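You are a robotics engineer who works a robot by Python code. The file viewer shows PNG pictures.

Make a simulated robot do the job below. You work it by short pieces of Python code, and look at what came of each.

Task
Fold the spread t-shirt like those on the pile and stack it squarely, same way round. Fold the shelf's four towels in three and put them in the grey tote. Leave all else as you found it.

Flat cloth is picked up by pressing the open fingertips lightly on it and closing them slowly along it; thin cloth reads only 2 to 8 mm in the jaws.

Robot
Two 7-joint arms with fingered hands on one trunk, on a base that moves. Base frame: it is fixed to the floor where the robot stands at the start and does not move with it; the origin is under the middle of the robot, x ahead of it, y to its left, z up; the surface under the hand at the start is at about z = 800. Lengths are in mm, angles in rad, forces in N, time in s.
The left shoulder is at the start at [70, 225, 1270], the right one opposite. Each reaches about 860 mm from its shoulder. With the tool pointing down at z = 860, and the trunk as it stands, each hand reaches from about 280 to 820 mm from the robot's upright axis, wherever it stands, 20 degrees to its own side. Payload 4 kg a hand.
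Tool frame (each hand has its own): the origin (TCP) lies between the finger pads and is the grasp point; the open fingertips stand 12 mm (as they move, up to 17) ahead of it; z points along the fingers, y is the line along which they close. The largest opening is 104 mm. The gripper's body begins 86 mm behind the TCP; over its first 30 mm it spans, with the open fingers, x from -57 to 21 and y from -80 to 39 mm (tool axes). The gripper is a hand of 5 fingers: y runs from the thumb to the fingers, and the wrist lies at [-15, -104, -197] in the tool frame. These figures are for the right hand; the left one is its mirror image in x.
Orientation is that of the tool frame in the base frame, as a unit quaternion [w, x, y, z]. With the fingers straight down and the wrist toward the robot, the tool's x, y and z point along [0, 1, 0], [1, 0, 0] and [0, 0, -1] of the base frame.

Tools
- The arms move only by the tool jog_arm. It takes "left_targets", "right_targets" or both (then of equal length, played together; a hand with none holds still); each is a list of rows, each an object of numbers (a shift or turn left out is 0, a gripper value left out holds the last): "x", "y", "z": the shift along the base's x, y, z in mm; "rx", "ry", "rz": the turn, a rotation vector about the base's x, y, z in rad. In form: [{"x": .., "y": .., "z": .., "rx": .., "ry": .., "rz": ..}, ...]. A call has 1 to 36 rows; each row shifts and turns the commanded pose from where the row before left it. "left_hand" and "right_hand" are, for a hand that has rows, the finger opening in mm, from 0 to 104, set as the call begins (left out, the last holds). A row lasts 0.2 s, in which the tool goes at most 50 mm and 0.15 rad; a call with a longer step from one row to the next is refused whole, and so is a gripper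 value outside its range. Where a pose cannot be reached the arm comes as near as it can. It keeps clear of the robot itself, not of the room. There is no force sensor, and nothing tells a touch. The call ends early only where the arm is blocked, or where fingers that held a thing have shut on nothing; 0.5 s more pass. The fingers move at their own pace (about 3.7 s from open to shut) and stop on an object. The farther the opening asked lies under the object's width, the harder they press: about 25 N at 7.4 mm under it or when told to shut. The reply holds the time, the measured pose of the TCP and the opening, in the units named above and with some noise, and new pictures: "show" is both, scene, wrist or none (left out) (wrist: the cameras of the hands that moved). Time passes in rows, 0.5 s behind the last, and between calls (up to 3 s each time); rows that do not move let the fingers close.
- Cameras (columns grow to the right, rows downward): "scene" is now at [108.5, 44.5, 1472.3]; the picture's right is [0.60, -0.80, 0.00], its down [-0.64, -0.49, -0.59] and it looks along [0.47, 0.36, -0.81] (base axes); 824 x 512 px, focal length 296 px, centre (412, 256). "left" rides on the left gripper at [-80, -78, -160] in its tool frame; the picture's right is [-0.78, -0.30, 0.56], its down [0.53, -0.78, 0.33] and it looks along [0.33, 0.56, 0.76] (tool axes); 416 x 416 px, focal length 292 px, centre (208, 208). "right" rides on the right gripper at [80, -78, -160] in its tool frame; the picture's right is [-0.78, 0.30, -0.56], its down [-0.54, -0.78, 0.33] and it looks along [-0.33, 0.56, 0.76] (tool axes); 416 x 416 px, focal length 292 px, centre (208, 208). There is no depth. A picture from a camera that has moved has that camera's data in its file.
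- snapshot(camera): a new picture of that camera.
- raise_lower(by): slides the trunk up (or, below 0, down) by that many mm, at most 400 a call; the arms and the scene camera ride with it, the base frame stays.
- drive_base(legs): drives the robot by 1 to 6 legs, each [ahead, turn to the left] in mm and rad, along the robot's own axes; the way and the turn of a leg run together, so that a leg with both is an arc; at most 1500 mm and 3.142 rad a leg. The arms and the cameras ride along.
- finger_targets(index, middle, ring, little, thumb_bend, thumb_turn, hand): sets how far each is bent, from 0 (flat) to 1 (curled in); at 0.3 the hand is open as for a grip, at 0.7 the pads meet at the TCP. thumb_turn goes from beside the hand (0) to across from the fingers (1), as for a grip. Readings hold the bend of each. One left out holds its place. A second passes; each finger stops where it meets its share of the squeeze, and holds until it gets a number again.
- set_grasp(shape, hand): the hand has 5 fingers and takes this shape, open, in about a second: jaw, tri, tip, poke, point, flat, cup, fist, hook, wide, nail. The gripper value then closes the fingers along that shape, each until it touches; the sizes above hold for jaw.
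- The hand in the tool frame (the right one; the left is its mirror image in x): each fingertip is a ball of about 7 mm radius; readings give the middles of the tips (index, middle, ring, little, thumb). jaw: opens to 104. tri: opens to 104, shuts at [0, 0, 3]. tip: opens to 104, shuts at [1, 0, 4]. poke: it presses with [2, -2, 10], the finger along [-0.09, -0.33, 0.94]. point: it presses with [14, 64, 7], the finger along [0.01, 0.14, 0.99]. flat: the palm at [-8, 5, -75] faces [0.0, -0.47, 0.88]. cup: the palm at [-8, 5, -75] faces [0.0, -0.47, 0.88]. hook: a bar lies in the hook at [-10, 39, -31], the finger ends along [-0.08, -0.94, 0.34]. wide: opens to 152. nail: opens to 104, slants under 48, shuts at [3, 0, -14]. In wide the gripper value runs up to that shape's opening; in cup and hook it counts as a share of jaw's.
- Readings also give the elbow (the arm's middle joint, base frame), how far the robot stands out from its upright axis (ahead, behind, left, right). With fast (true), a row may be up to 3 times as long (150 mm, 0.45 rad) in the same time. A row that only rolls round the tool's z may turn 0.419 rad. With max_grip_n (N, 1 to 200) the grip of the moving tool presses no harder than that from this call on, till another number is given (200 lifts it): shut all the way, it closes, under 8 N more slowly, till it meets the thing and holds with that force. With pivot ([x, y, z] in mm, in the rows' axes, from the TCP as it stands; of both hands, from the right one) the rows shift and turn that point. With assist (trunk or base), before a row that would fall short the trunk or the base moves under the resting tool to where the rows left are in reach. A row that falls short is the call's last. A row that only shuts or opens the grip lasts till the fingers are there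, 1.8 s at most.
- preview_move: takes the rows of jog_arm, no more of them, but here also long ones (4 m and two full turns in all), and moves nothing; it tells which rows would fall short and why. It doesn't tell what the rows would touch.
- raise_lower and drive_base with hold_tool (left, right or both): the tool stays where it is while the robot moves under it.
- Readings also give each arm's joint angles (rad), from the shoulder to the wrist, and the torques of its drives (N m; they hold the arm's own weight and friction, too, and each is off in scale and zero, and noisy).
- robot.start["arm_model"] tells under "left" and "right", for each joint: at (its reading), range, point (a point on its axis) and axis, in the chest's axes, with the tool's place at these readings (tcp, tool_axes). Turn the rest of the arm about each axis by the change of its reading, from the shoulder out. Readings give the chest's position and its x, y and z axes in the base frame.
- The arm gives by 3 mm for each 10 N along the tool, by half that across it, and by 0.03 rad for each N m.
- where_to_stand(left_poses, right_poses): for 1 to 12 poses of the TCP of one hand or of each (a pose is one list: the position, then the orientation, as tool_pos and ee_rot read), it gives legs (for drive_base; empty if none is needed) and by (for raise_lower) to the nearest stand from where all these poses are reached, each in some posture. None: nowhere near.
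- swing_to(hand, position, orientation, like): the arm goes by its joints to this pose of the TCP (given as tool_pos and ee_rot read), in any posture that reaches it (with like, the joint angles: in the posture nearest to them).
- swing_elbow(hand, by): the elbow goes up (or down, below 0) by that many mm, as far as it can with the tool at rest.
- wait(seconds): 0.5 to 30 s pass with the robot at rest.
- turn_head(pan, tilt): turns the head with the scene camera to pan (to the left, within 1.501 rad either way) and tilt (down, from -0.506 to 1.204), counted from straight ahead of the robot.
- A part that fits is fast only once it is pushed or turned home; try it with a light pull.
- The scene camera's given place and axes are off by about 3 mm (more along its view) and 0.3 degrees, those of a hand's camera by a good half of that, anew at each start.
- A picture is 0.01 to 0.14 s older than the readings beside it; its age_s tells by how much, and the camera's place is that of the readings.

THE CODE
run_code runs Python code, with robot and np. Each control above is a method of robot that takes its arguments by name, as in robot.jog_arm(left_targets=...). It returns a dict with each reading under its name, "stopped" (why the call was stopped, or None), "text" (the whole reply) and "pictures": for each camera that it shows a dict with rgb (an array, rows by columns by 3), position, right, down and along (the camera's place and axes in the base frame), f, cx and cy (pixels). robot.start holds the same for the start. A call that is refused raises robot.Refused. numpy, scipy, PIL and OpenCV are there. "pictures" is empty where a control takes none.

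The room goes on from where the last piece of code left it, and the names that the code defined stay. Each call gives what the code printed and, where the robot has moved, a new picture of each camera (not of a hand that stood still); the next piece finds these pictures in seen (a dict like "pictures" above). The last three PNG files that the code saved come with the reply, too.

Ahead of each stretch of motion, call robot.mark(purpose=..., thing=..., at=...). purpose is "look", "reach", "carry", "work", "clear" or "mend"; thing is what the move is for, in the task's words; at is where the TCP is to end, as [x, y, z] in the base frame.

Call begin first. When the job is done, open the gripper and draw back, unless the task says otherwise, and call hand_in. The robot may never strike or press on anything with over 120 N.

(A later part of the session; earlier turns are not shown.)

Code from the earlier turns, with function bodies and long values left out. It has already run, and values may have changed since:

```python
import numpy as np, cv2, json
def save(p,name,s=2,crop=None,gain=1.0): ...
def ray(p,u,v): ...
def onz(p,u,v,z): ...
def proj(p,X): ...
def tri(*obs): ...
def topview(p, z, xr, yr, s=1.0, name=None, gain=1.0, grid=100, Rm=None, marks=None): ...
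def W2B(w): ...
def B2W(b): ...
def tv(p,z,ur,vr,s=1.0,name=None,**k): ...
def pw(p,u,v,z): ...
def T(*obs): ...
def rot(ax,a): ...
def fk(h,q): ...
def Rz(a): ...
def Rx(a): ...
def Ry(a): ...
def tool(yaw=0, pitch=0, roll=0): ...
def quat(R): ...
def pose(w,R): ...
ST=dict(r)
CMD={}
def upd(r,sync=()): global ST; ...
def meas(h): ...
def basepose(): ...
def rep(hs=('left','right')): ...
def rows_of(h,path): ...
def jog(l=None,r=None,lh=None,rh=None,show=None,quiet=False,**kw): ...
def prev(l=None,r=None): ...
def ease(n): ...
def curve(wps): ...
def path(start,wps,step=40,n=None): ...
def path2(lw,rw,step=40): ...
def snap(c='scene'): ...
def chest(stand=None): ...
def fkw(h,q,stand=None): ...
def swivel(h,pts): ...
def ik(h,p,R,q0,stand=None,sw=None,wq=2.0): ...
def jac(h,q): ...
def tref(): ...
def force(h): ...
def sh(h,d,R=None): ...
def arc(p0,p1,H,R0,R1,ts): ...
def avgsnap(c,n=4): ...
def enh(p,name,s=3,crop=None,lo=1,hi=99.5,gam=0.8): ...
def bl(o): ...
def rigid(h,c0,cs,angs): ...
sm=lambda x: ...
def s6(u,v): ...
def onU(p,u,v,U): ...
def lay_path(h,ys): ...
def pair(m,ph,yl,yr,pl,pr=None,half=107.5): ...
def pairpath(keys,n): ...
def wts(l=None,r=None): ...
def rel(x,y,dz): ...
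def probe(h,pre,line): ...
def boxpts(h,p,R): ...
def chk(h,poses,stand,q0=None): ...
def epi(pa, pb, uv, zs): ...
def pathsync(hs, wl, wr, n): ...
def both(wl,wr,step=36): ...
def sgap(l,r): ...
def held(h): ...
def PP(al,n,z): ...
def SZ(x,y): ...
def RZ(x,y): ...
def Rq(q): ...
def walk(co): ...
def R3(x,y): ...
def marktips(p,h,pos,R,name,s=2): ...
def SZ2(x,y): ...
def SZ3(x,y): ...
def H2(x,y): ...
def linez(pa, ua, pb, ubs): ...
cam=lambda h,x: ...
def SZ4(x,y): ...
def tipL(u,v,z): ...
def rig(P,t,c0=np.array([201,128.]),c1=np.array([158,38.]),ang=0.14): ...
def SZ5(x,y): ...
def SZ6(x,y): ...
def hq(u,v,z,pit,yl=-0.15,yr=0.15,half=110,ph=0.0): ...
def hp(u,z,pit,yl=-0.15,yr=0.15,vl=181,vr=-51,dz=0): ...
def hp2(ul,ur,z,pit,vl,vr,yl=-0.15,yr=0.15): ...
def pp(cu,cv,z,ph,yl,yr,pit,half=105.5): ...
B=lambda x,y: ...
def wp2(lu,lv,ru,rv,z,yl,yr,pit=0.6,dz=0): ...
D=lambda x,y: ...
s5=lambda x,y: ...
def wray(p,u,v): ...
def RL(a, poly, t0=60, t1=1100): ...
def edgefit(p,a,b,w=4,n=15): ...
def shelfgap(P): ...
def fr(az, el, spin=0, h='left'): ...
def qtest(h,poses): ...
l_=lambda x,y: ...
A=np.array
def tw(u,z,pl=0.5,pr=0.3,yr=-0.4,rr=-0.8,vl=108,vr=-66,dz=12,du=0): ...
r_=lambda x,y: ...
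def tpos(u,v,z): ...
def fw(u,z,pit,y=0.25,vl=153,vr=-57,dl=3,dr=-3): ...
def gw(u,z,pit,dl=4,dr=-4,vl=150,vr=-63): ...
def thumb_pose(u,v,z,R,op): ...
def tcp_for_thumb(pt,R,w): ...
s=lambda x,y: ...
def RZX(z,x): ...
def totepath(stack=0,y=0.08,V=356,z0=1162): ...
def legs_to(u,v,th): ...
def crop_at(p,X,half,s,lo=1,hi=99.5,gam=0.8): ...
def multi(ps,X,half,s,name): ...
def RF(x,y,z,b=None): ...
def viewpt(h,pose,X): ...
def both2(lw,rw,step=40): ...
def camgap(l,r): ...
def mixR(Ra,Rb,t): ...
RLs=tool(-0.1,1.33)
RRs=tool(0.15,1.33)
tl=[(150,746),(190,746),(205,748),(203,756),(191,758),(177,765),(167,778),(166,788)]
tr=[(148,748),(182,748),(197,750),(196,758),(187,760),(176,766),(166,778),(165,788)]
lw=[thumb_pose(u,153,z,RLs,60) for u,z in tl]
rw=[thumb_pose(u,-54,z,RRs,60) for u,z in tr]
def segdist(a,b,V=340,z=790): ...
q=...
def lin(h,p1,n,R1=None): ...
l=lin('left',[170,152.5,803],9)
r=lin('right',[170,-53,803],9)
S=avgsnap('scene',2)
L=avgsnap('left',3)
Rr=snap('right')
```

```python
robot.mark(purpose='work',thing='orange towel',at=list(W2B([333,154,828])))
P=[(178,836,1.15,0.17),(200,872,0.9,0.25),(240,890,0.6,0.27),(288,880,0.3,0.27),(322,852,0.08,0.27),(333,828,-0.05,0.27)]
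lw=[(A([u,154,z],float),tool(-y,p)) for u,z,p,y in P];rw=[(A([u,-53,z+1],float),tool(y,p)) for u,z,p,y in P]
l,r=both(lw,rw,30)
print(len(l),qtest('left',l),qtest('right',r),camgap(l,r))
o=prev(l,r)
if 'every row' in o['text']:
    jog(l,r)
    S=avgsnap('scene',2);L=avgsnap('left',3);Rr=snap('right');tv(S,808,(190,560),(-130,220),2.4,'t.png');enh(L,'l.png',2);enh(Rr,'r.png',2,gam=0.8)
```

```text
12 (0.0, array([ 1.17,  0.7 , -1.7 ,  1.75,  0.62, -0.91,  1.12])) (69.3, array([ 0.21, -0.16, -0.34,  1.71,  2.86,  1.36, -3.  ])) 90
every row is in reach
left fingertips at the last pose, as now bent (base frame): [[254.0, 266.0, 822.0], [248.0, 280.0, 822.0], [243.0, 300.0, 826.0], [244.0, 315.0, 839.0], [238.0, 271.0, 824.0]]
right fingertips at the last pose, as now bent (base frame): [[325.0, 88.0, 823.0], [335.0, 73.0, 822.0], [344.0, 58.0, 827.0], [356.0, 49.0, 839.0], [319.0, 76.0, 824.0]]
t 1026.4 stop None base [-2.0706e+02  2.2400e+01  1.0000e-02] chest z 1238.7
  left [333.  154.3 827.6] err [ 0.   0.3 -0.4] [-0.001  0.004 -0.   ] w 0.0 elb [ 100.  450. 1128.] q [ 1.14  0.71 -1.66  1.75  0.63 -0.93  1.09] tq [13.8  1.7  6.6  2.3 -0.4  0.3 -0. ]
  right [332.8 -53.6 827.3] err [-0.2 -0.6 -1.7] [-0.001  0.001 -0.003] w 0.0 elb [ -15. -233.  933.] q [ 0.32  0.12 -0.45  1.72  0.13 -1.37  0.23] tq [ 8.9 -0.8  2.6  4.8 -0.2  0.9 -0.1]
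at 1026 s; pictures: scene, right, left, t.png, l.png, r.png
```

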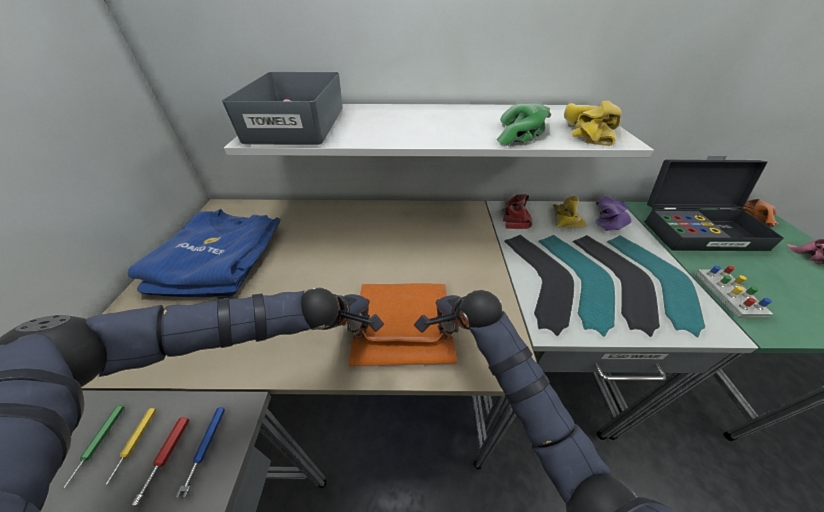

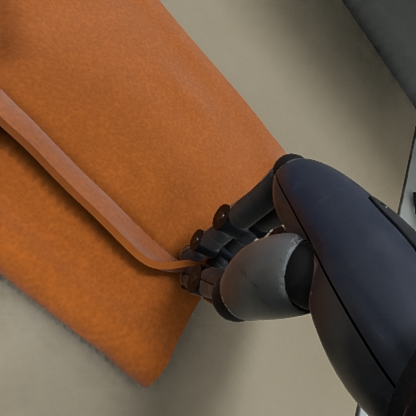

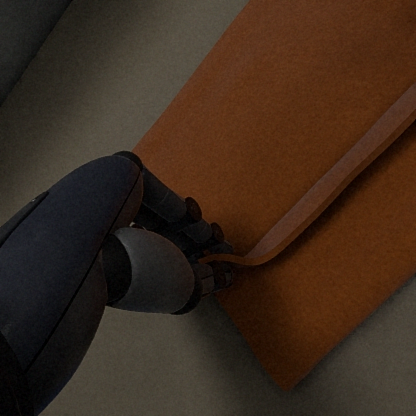

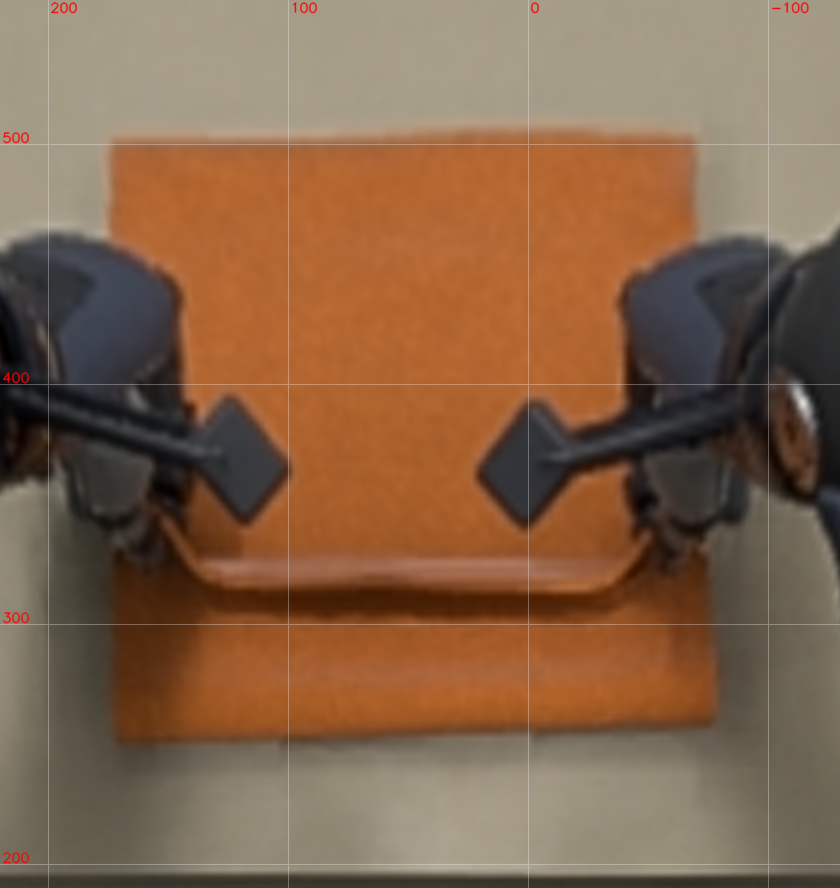

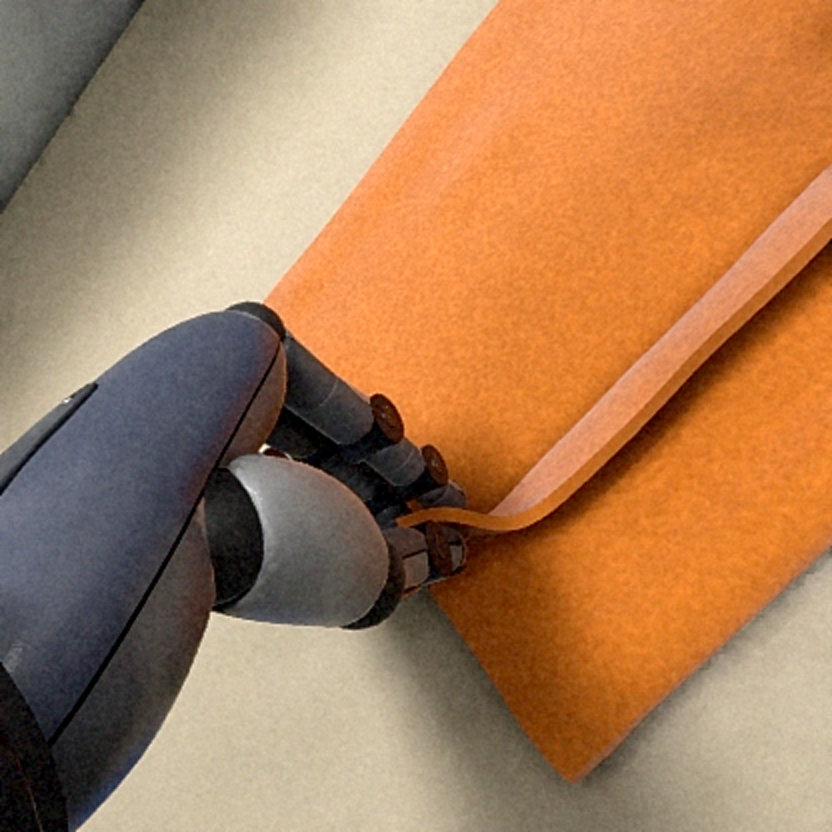

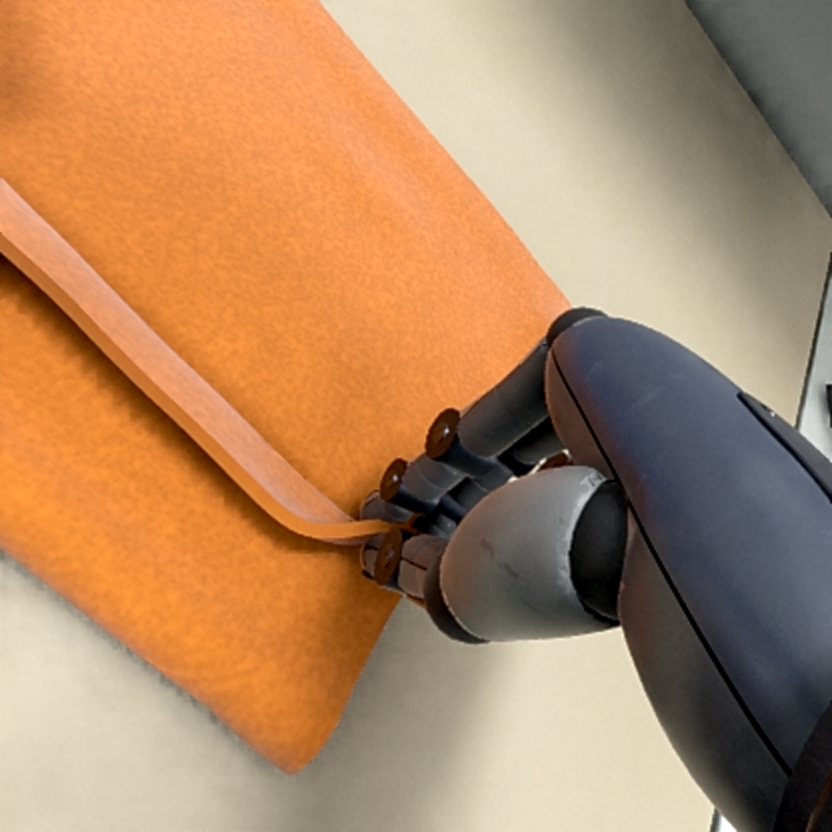

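```python
jog(lin('left',[342,154,828],2),lin('right',[336,-53,829],2),quiet=True)
jog([CMD['left']],[CMD['right']],lh=26,rh=26,quiet=True)
robot.mark(purpose='reach',thing='orange towel',at=list(W2B([491,158,813])))
lw=[(A([372,154,831.]),tool(-0.25,-0.05)),(A([410,155,842.]),tool(-0.23,-0.03)),(A([488,158,850.]),tool(-0.22,0))]
rw=[(A([368,-53,832.]),tool(0.25,-0.05)),(A([408,-53,843.]),tool(0.23,-0.03)),(A([488,-54,851.]),tool(0.22,0))]
l,r=both(lw,rw,26)
o=prev(l,r)
if 'every row' in o['text']:
    jog(l,r)
    S=avgsnap('scene',2);L=avgsnap('left',3);Rr=snap('right');tv(S,808,(190,560),(-130,220),2.4,'t.png');tv(L,804,(330,560),(20,220),3,'l.png',gain=2.5);tv(Rr,804,(330,560),(-120,80),3,'r.png')
```

```text
every row is in reach
left fingertips at the last pose, as now bent (base frame): [[409.0, 333.0, 846.0], [406.0, 350.0, 846.0], [403.0, 367.0, 848.0], [403.0, 381.0, 861.0], [367.0, 332.0, 847.0]]
right fingertips at the last pose, as now bent (base frame): [[484.0, 157.0, 845.0], [493.0, 143.0, 845.0], [503.0, 129.0, 849.0], [513.0, 118.0, 862.0], [453.0, 128.0, 847.0]]
t 1030.8 stop None base [-2.0706e+02  2.2400e+01  1.0000e-02] chest z 1238.5
  left [487.7 158.5 849.5] err [-0.3  0.5 -0.5] [-0.003  0.001  0.005] w 27.8 elb [ 152.  372. 1142.] q [ 1.25  0.44 -1.64  1.12  0.96 -0.73  0.74] tq [18.1  1.2  6.5  0.8 -0.3  0.6 -0.1]
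  right [488.2 -54.1 849.5] err [ 0.2 -0.1 -1.5] [ 0.004 -0.002  0.002] w 29.0 elb [ 111. -228. 1020.] q [ 0.79  0.12 -0.62  1.08  0.34 -1.09  0.3 ] tq [12.9 -0.8  3.8  4.9 -0.3  0.8 -0. ]
at 1031 s; pictures: scene, right, left, t.png, l.png, r.png
```

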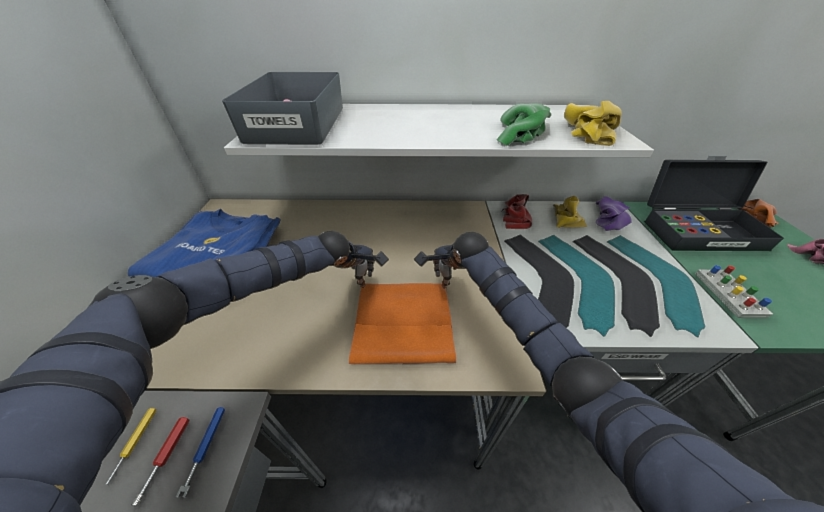

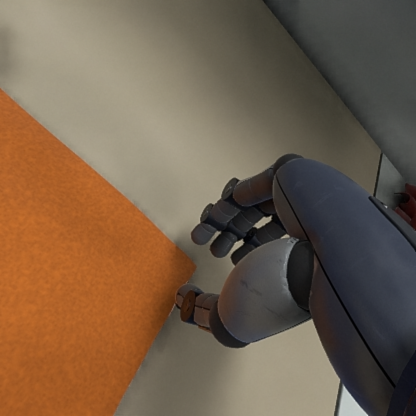

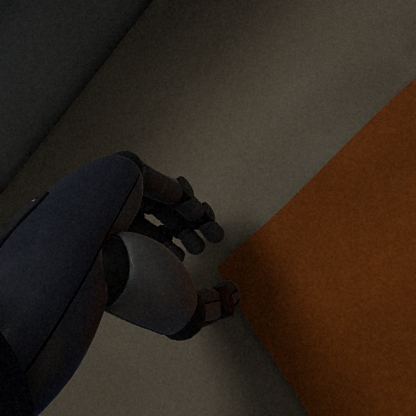

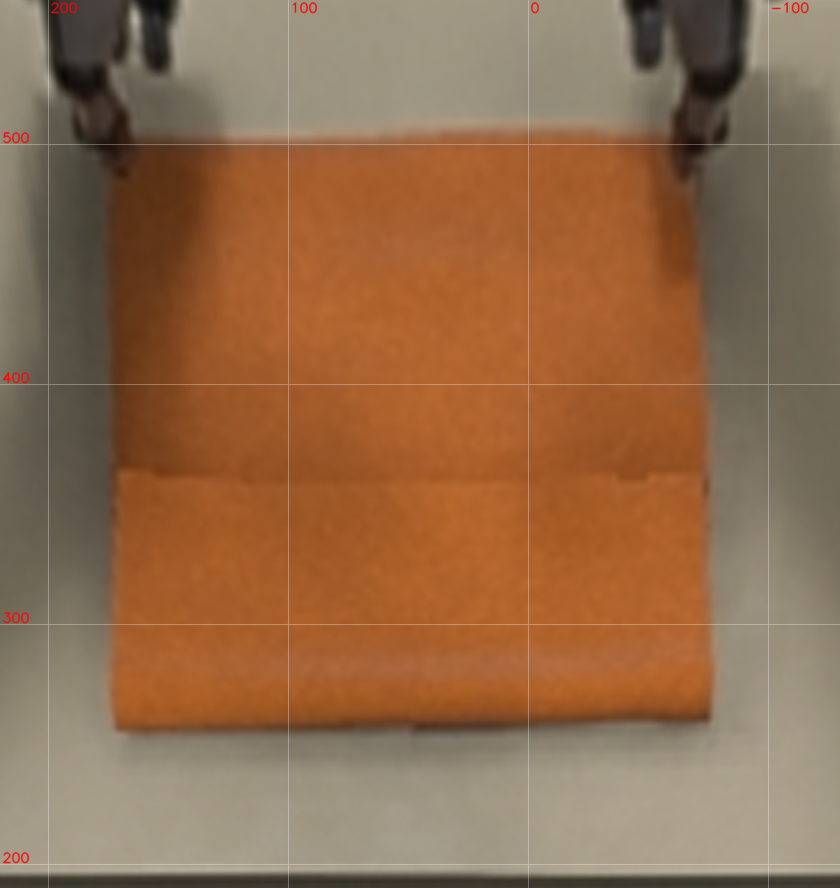

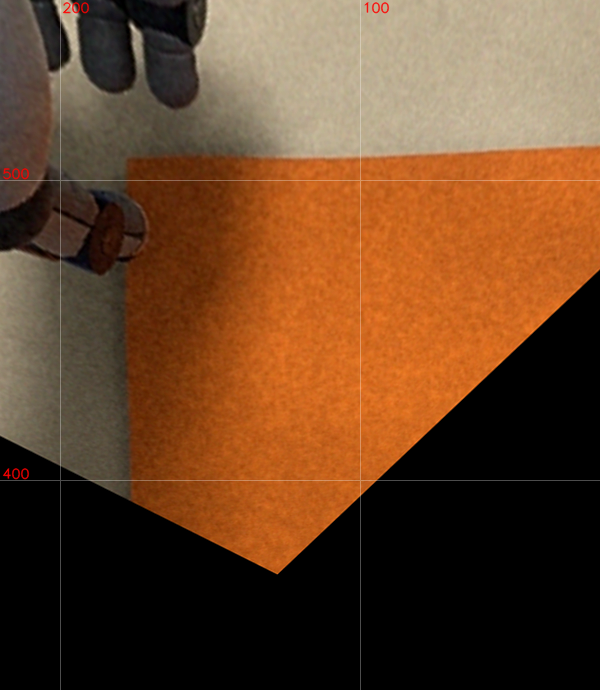

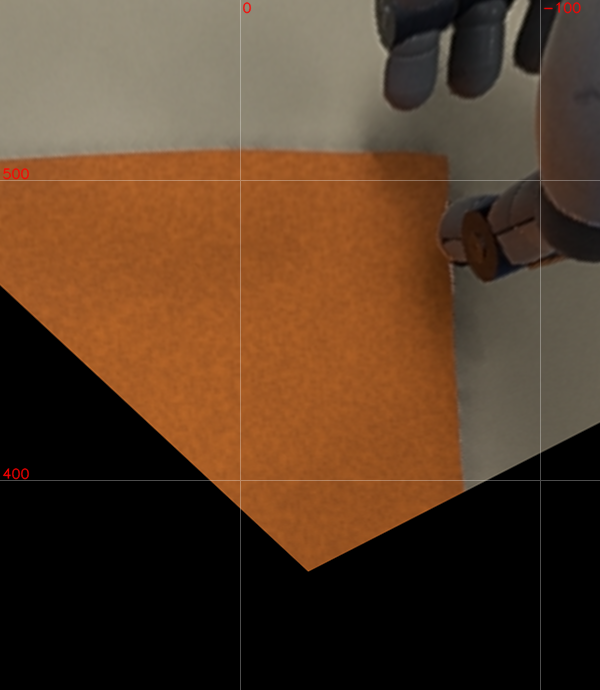

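```python
l,r=both([(A([490.5,160,826.]),tool(-0.22,0)),(A([490.5,160,813.]),tool(-0.22,0))],[(A([491,-53,827.]),tool(0.22,0)),(A([491,-53,813.5]),tool(0.22,0))],12)
jog(l,r)
jog([CMD['left']]*2,[CMD['right']]*2,lh=0,rh=0)
print(held('left'),held('right'),ST['left_fingertips'],ST['right_fingertips'])
S=avgsnap('scene',2);L=avgsnap('left',3);Rr=snap('right');tv(S,808,(190,560),(-130,220),2.0,'t.png');enh(L,'l.png',3,(110,140,400,400));enh(Rr,'r.png',3,(20,140,310,400),gam=0.8)
```

```text
t 1032.3 stop None base [-2.0697e+02  2.2360e+01  1.0000e-02] chest z 1238.7
  left [490.4 160.1 814.4] err [-0.1  0.1  1.4] [-0.002 -0.001  0.005] w 28.0 elb [ 151.  358. 1123.] q [ 1.19  0.39 -1.63  1.01  0.94 -0.66  0.71] tq [16.   0.6  4.8  1.3 -0.3  0.3  0. ]
  right [491.6 -52.9 813.4] err [ 0.6  0.1 -0.1] [ 0.004 -0.002  0.005] w 25.4 elb [ 110. -219. 1017.] q [ 0.78  0.09 -0.63  0.96  0.33 -0.97  0.28] tq [12.2 -1.3  3.2  3.5 -0.2  0.6 -0.1]
t 1033.5 stop None base [-2.0697e+02  2.2360e+01  1.0000e-02] chest z 1238.6
  left [490.2 160.4 813.9] err [-0.3  0.4  0.9] [-0.002 -0.001  0.005] w 11.4 elb [ 150.  359. 1122.] q [ 1.19  0.39 -1.63  1.01  0.94 -0.66  0.71] tq [16.8  1.1  4.9  1.2 -0.3  0.4 -0. ]
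  right [491.2 -52.7 812.8] err [ 0.2  0.3 -0.7] [ 0.004 -0.002  0.005] w 10.2 elb [ 110. -219. 1017.] q [ 0.78  0.09 -0.63  0.96  0.33 -0.97  0.28] tq [12.4 -0.2  3.4  3.9 -0.3  0.4 -0.1]
True True [[-6.1, 12.9, 2.9], [11.3, 10.1, 2.3], [27.4, 10.6, 0.8], [42.3, 11.8, -11.0], [-2.7, -2.9, -1.4]] [[6.3, 10.0, 3.1], [-11.3, 11.2, 3.1], [-28.1, 8.4, -0.3], [-42.9, 11.7, -12.8], [2.7, 2.8, -2.4]]
at 1033 s; pictures: scene, right, left, t.png, l.png, r.png
```

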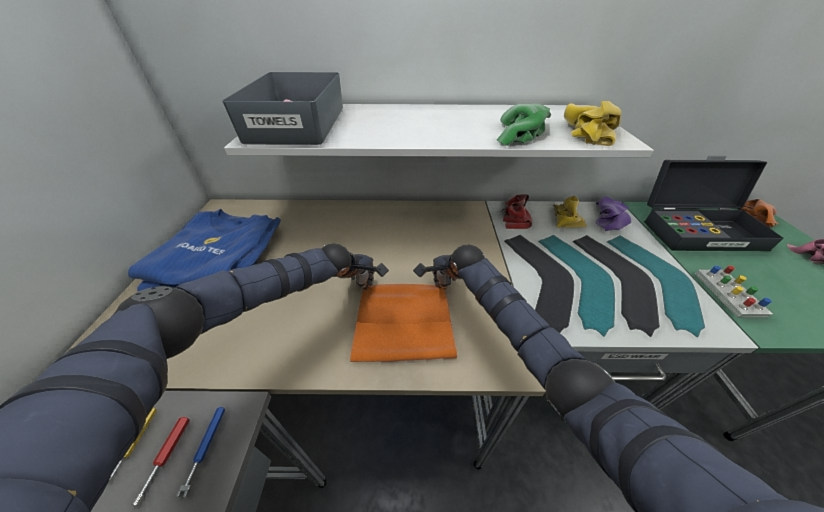

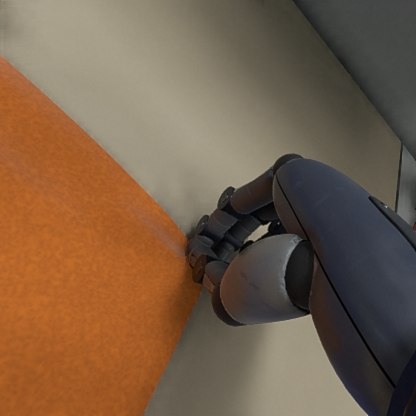

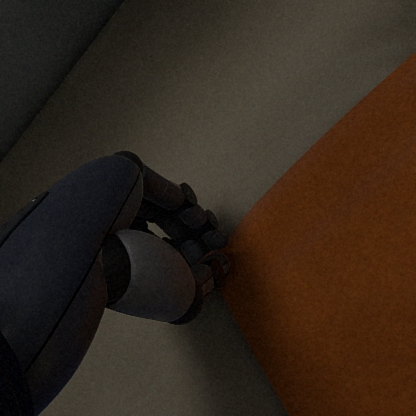

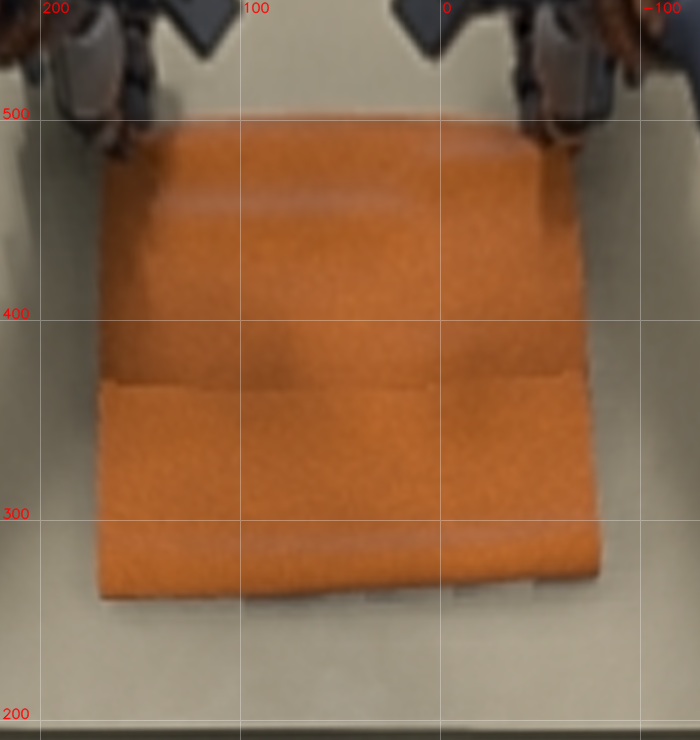

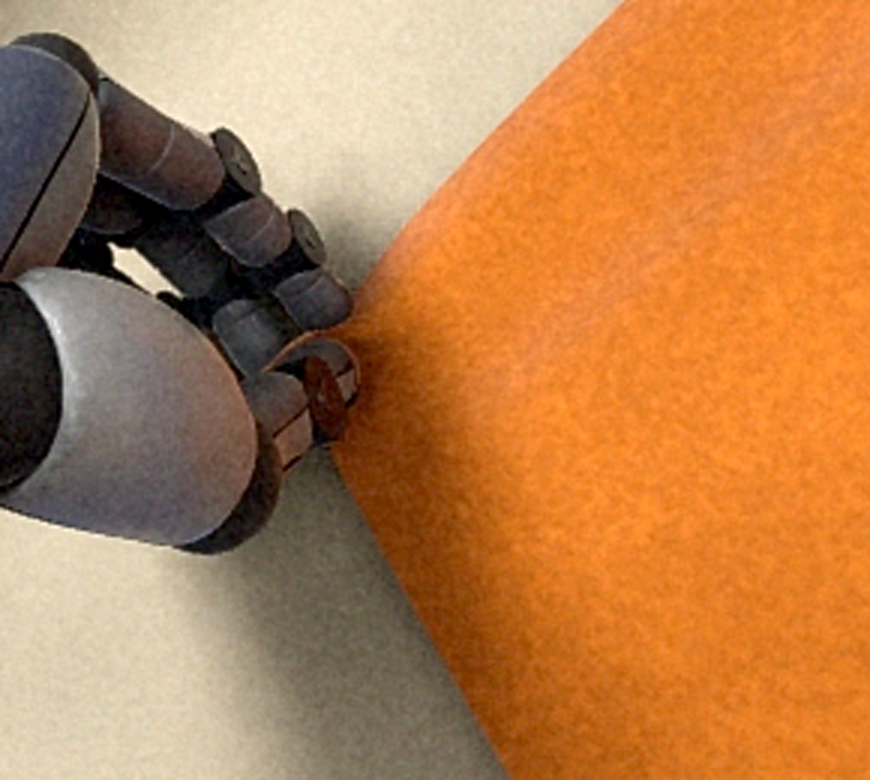

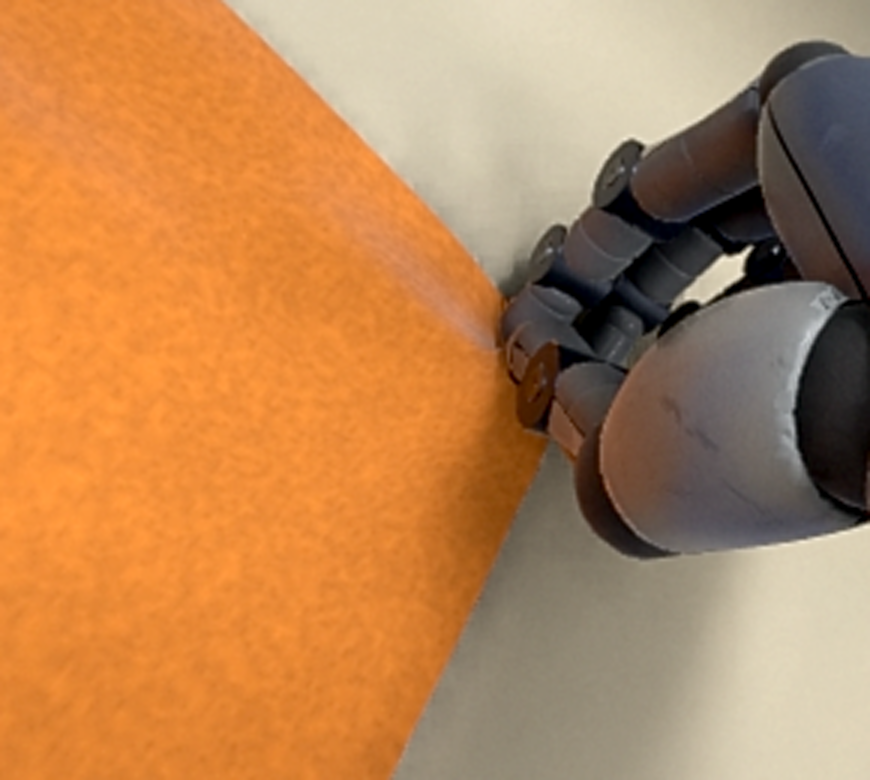

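```python
o=robot.wait(seconds=0.5);upd(o);rep()
print(held('left'),held('right'),ST['left_fingertips'],ST['right_fingertips'])
S=avgsnap('scene',2);L=avgsnap('left',3);Rr=avgsnap('right',2);enh(L,'l.png',7,(170,200,290,320));enh(Rr,'r.png',7,(130,200,250,320),gam=0.8)
```

```text
t 1034.0 stop None base [-2.0697e+02  2.2360e+01  1.0000e-02] chest z 1238.6
  left [490.3 160.2 814.1] err [-0.2  0.2  1.1] [-0.003 -0.004  0.005] w 8.3 elb [ 150.  359. 1122.] q [ 1.19  0.39 -1.63  1.01  0.94 -0.66  0.71] tq [16.5  1.   4.4  1.  -0.2  0.2 -0. ]
  right [491.3 -52.8 813.2] err [ 0.3  0.2 -0.3] [ 0.004 -0.002  0.005] w 7.2 elb [ 110. -219. 1017.] q [ 0.78  0.09 -0.63  0.96  0.33 -0.97  0.28] tq [12.  -0.3  3.1  3.8 -0.2  0.4 -0.1]
True True [[-6.3, 12.4, 4.8], [10.7, 8.4, 2.0], [28.0, 6.9, 0.5], [41.8, 8.7, -12.8], [-1.9, -2.9, -0.4]] [[6.6, 8.7, 3.0], [-11.1, 10.4, 2.3], [-28.2, 7.2, -0.1], [-42.3, 7.8, -12.8], [2.7, 2.8, -2.4]]
at 1034 s; pictures: scene, right, left, l.png, r.png
```

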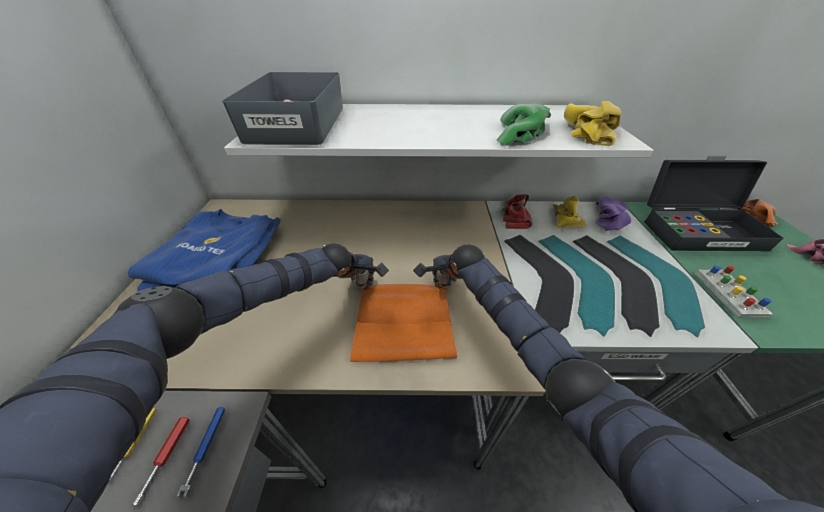

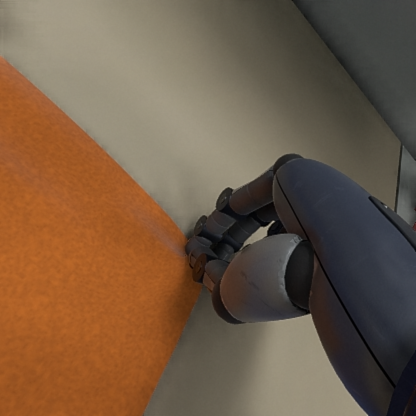

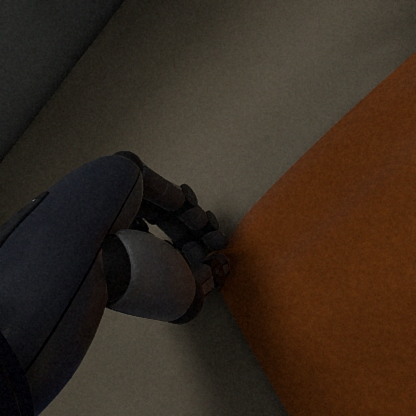

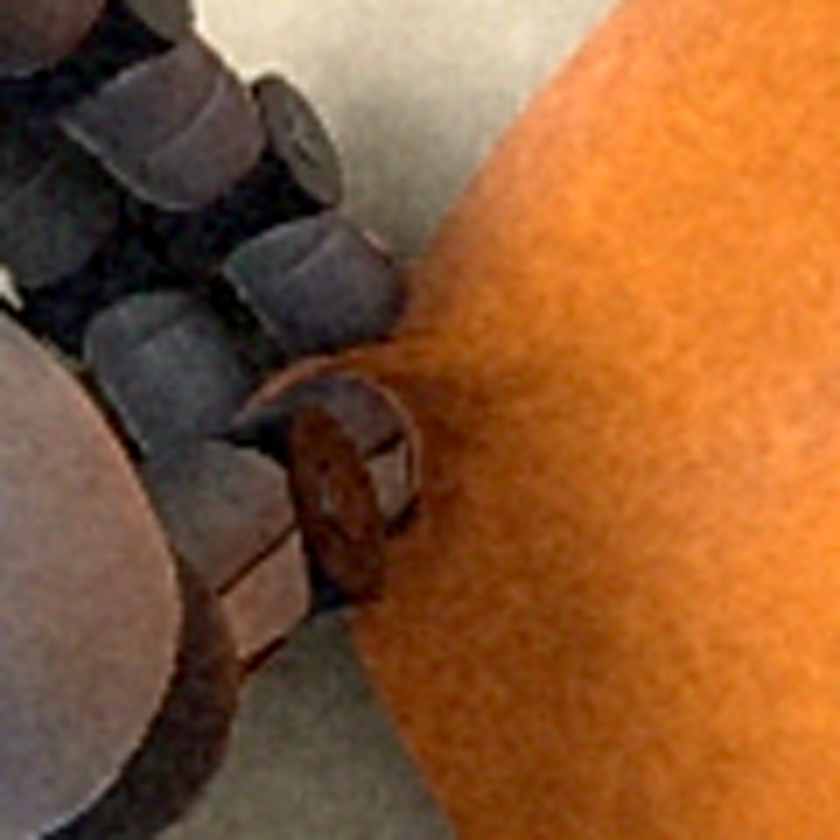

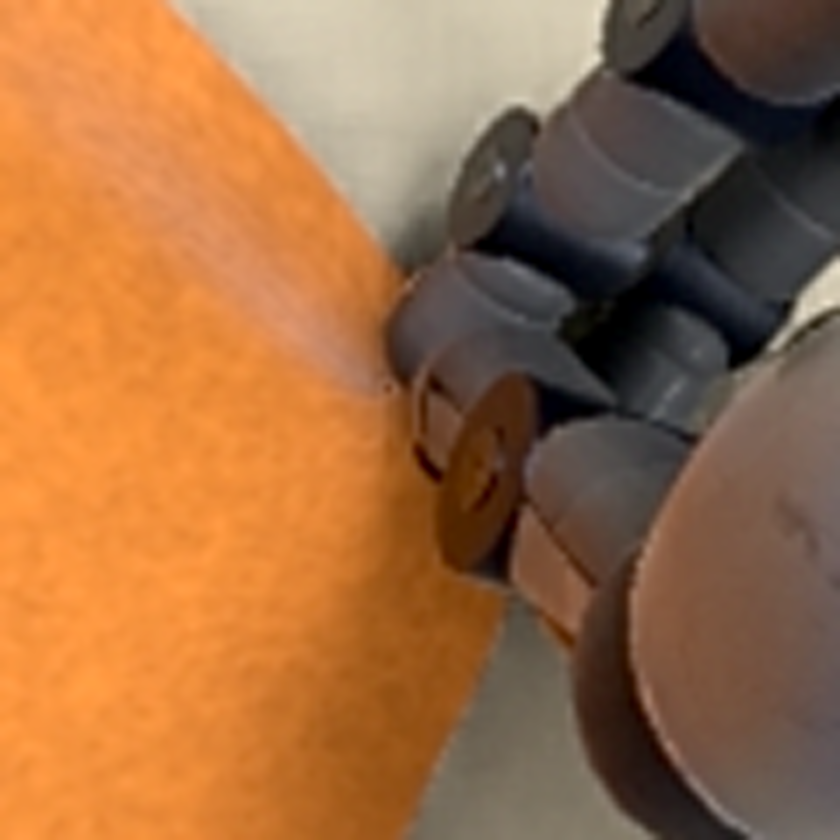

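```python
robot.mark(purpose='mend',thing='orange towel',at=list(W2B([488,-52,812])))
jog(None,lin('right',[490,-53,832],2),quiet=True)
print(ST['right_fingertips'],ST['right_grip_width'])
Rr=avgsnap('right',2);enh(Rr,'r0.png',4,(80,160,290,360),gam=0.8)
```

```text
[[8.6, 8.9, 3.9], [-9.9, 3.0, 1.2], [-27.2, 4.8, -0.4], [-41.9, 6.5, -13.5], [1.8, 5.3, -3.2]] 3.8
at 1035 s; pictures: scene, right, r0.png
```

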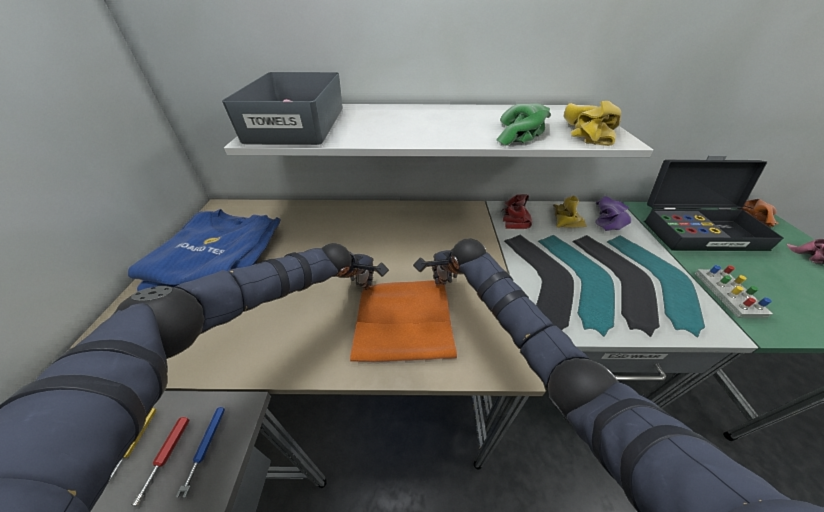

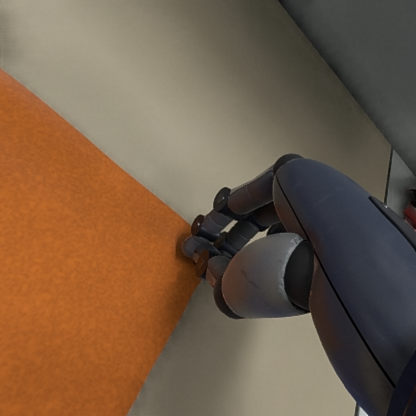

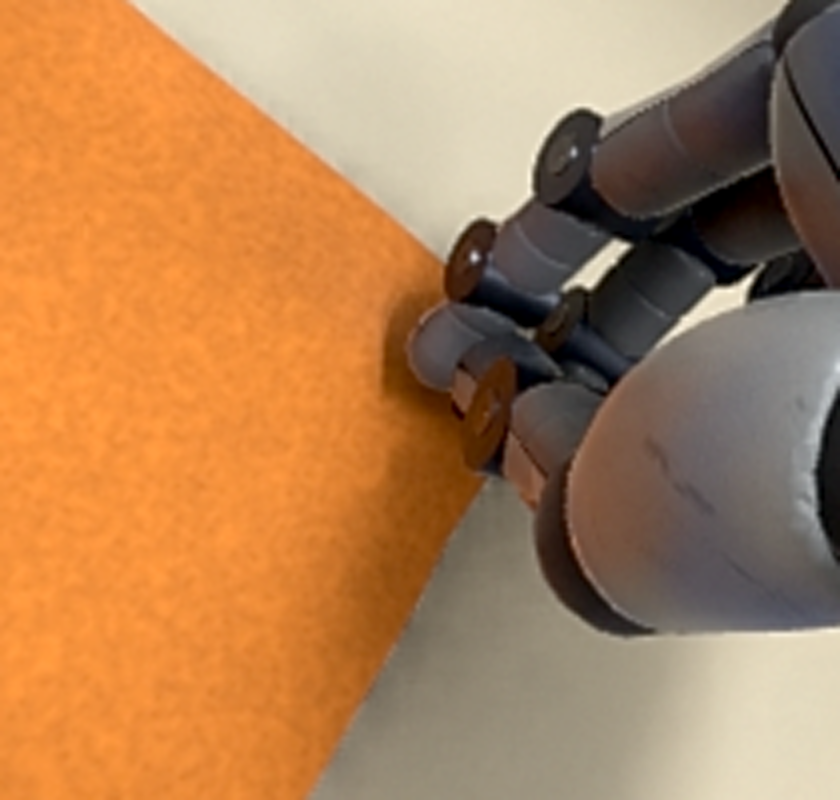

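```python
jog(None,[CMD['right']],rh=32,quiet=True)
Rr=avgsnap('right',2);tv(Rr,804,(400,560),(-120,60),4,'r.png')
S=avgsnap('scene',2);tv(S,808,(190,560),(-130,220),2.0,'t.png');print(ST['right_fingertips'])
```

```text
[[6.3, 22.5, 3.4], [-10.7, 22.5, 3.2], [-27.4, 24.4, 0.3], [-42.4, 26.1, -11.4], [-0.5, -23.9, 3.5]]
at 1036 s; pictures: scene, right, r.png, t.png
```

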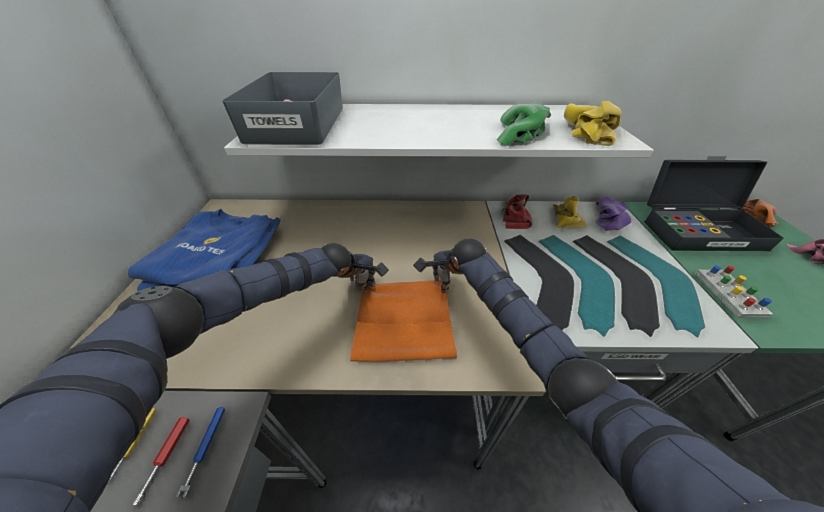

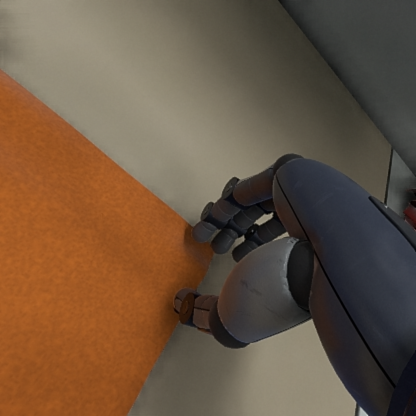

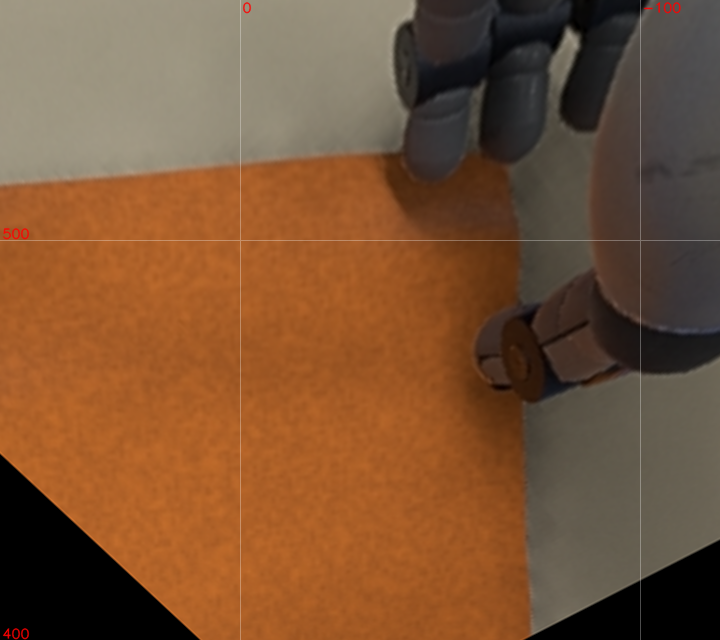

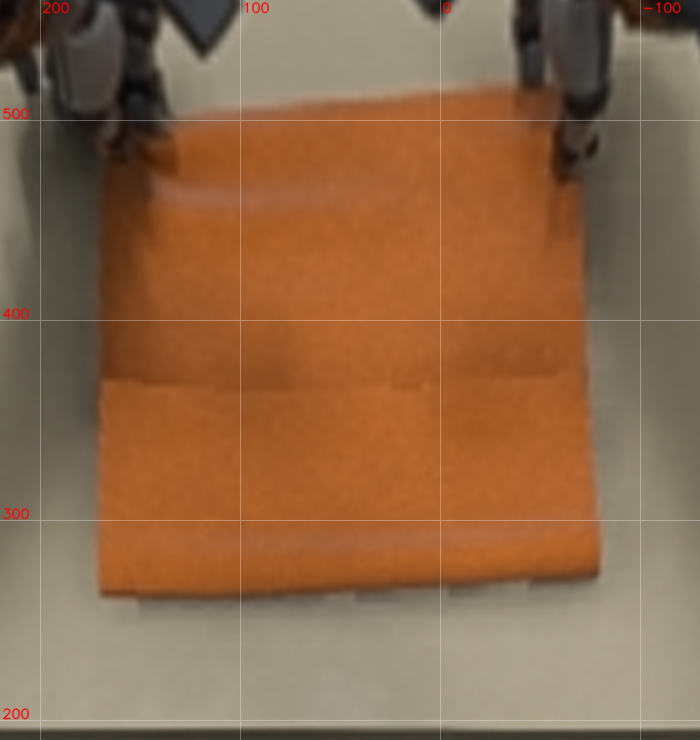

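```python
r=path('right',[(A([495,-50,824.]),tool(0.15,0)),(A([495,-50,812.3]),tool(0.15,0))],9)
jog(None,r)
jog(None,[CMD['right']]*3,rh=0)
o=robot.wait(seconds=0.5);upd(o)
print(ST['right_grip_width'],ST['left_fingertips'],ST['right_fingertips'])
Rr=avgsnap('right',2);enh(Rr,'r.png',7,(130,200,250,320),gam=0.8)
```

```text
t 1037.0 stop None base [-2.0697e+02  2.2360e+01  1.0000e-02] chest z 1238.7
  right [495.2 -49.8 814.3] err [0.2 0.2 2. ] [ 0.004 -0.002 -0.   ] w 30.2 elb [ 112. -209. 1019.] q [ 0.79  0.06 -0.62  0.94  0.26 -0.98  0.37] tq [11.8 -1.   2.8  3.1 -0.2  0.4 -0.1]
t 1039.5 stop None base [-2.0706e+02  2.2400e+01  1.0000e-02] chest z 1238.6
  right [495.2 -49.7 814.6] err [0.2 0.3 2.3] [ 0.004 -0.005 -0.   ] w 0.0 elb [ 112. -209. 1019.] q [ 0.79  0.06 -0.62  0.94  0.26 -0.99  0.37] tq [10.9 -0.6  2.8  3.2 -0.2  0.5 -0.1]
0.0 [[-9.7, 11.3, 3.3], [10.3, 7.6, 3.1], [27.3, 3.4, 1.0], [42.0, 5.9, -12.1], [-0.3, -1.3, -0.2]] [[6.1, 5.7, 4.6], [-11.2, 4.1, 4.8], [-27.3, -0.3, 1.2], [-43.0, 1.7, -11.8], [-0.4, -7.2, 4.3]]
at 1040 s; pictures: scene, right, r.png
```

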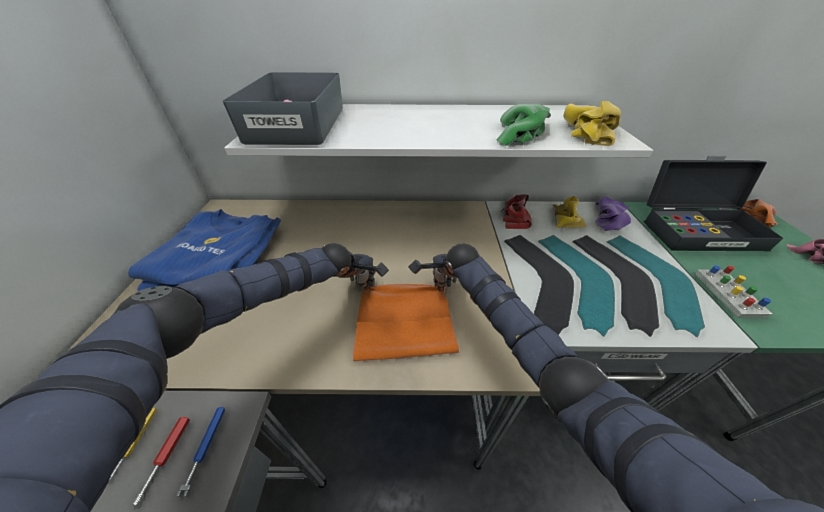

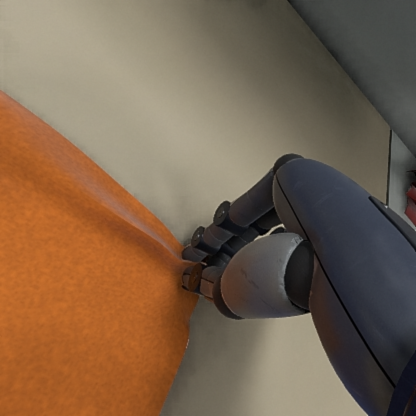

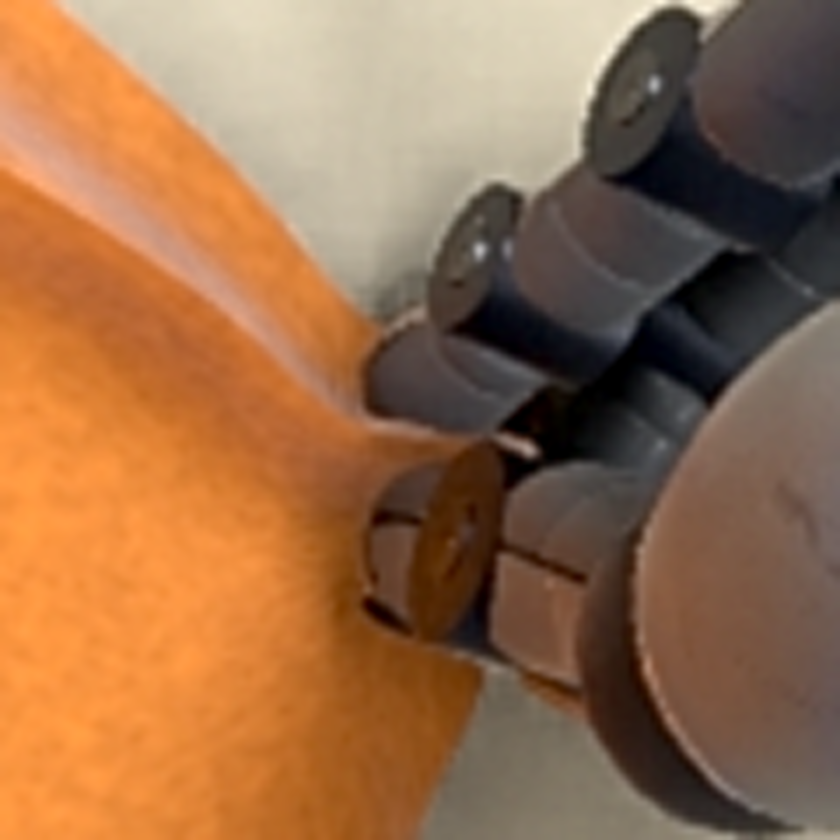

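```python
S=avgsnap('scene',3);L=avgsnap('left',3);enh(L,'l.png',7,(170,200,290,320));tv(S,808,(190,560),(-130,220),2.4,'t.png')
```

```text
at 1040 s; pictures: l.png, t.png
```

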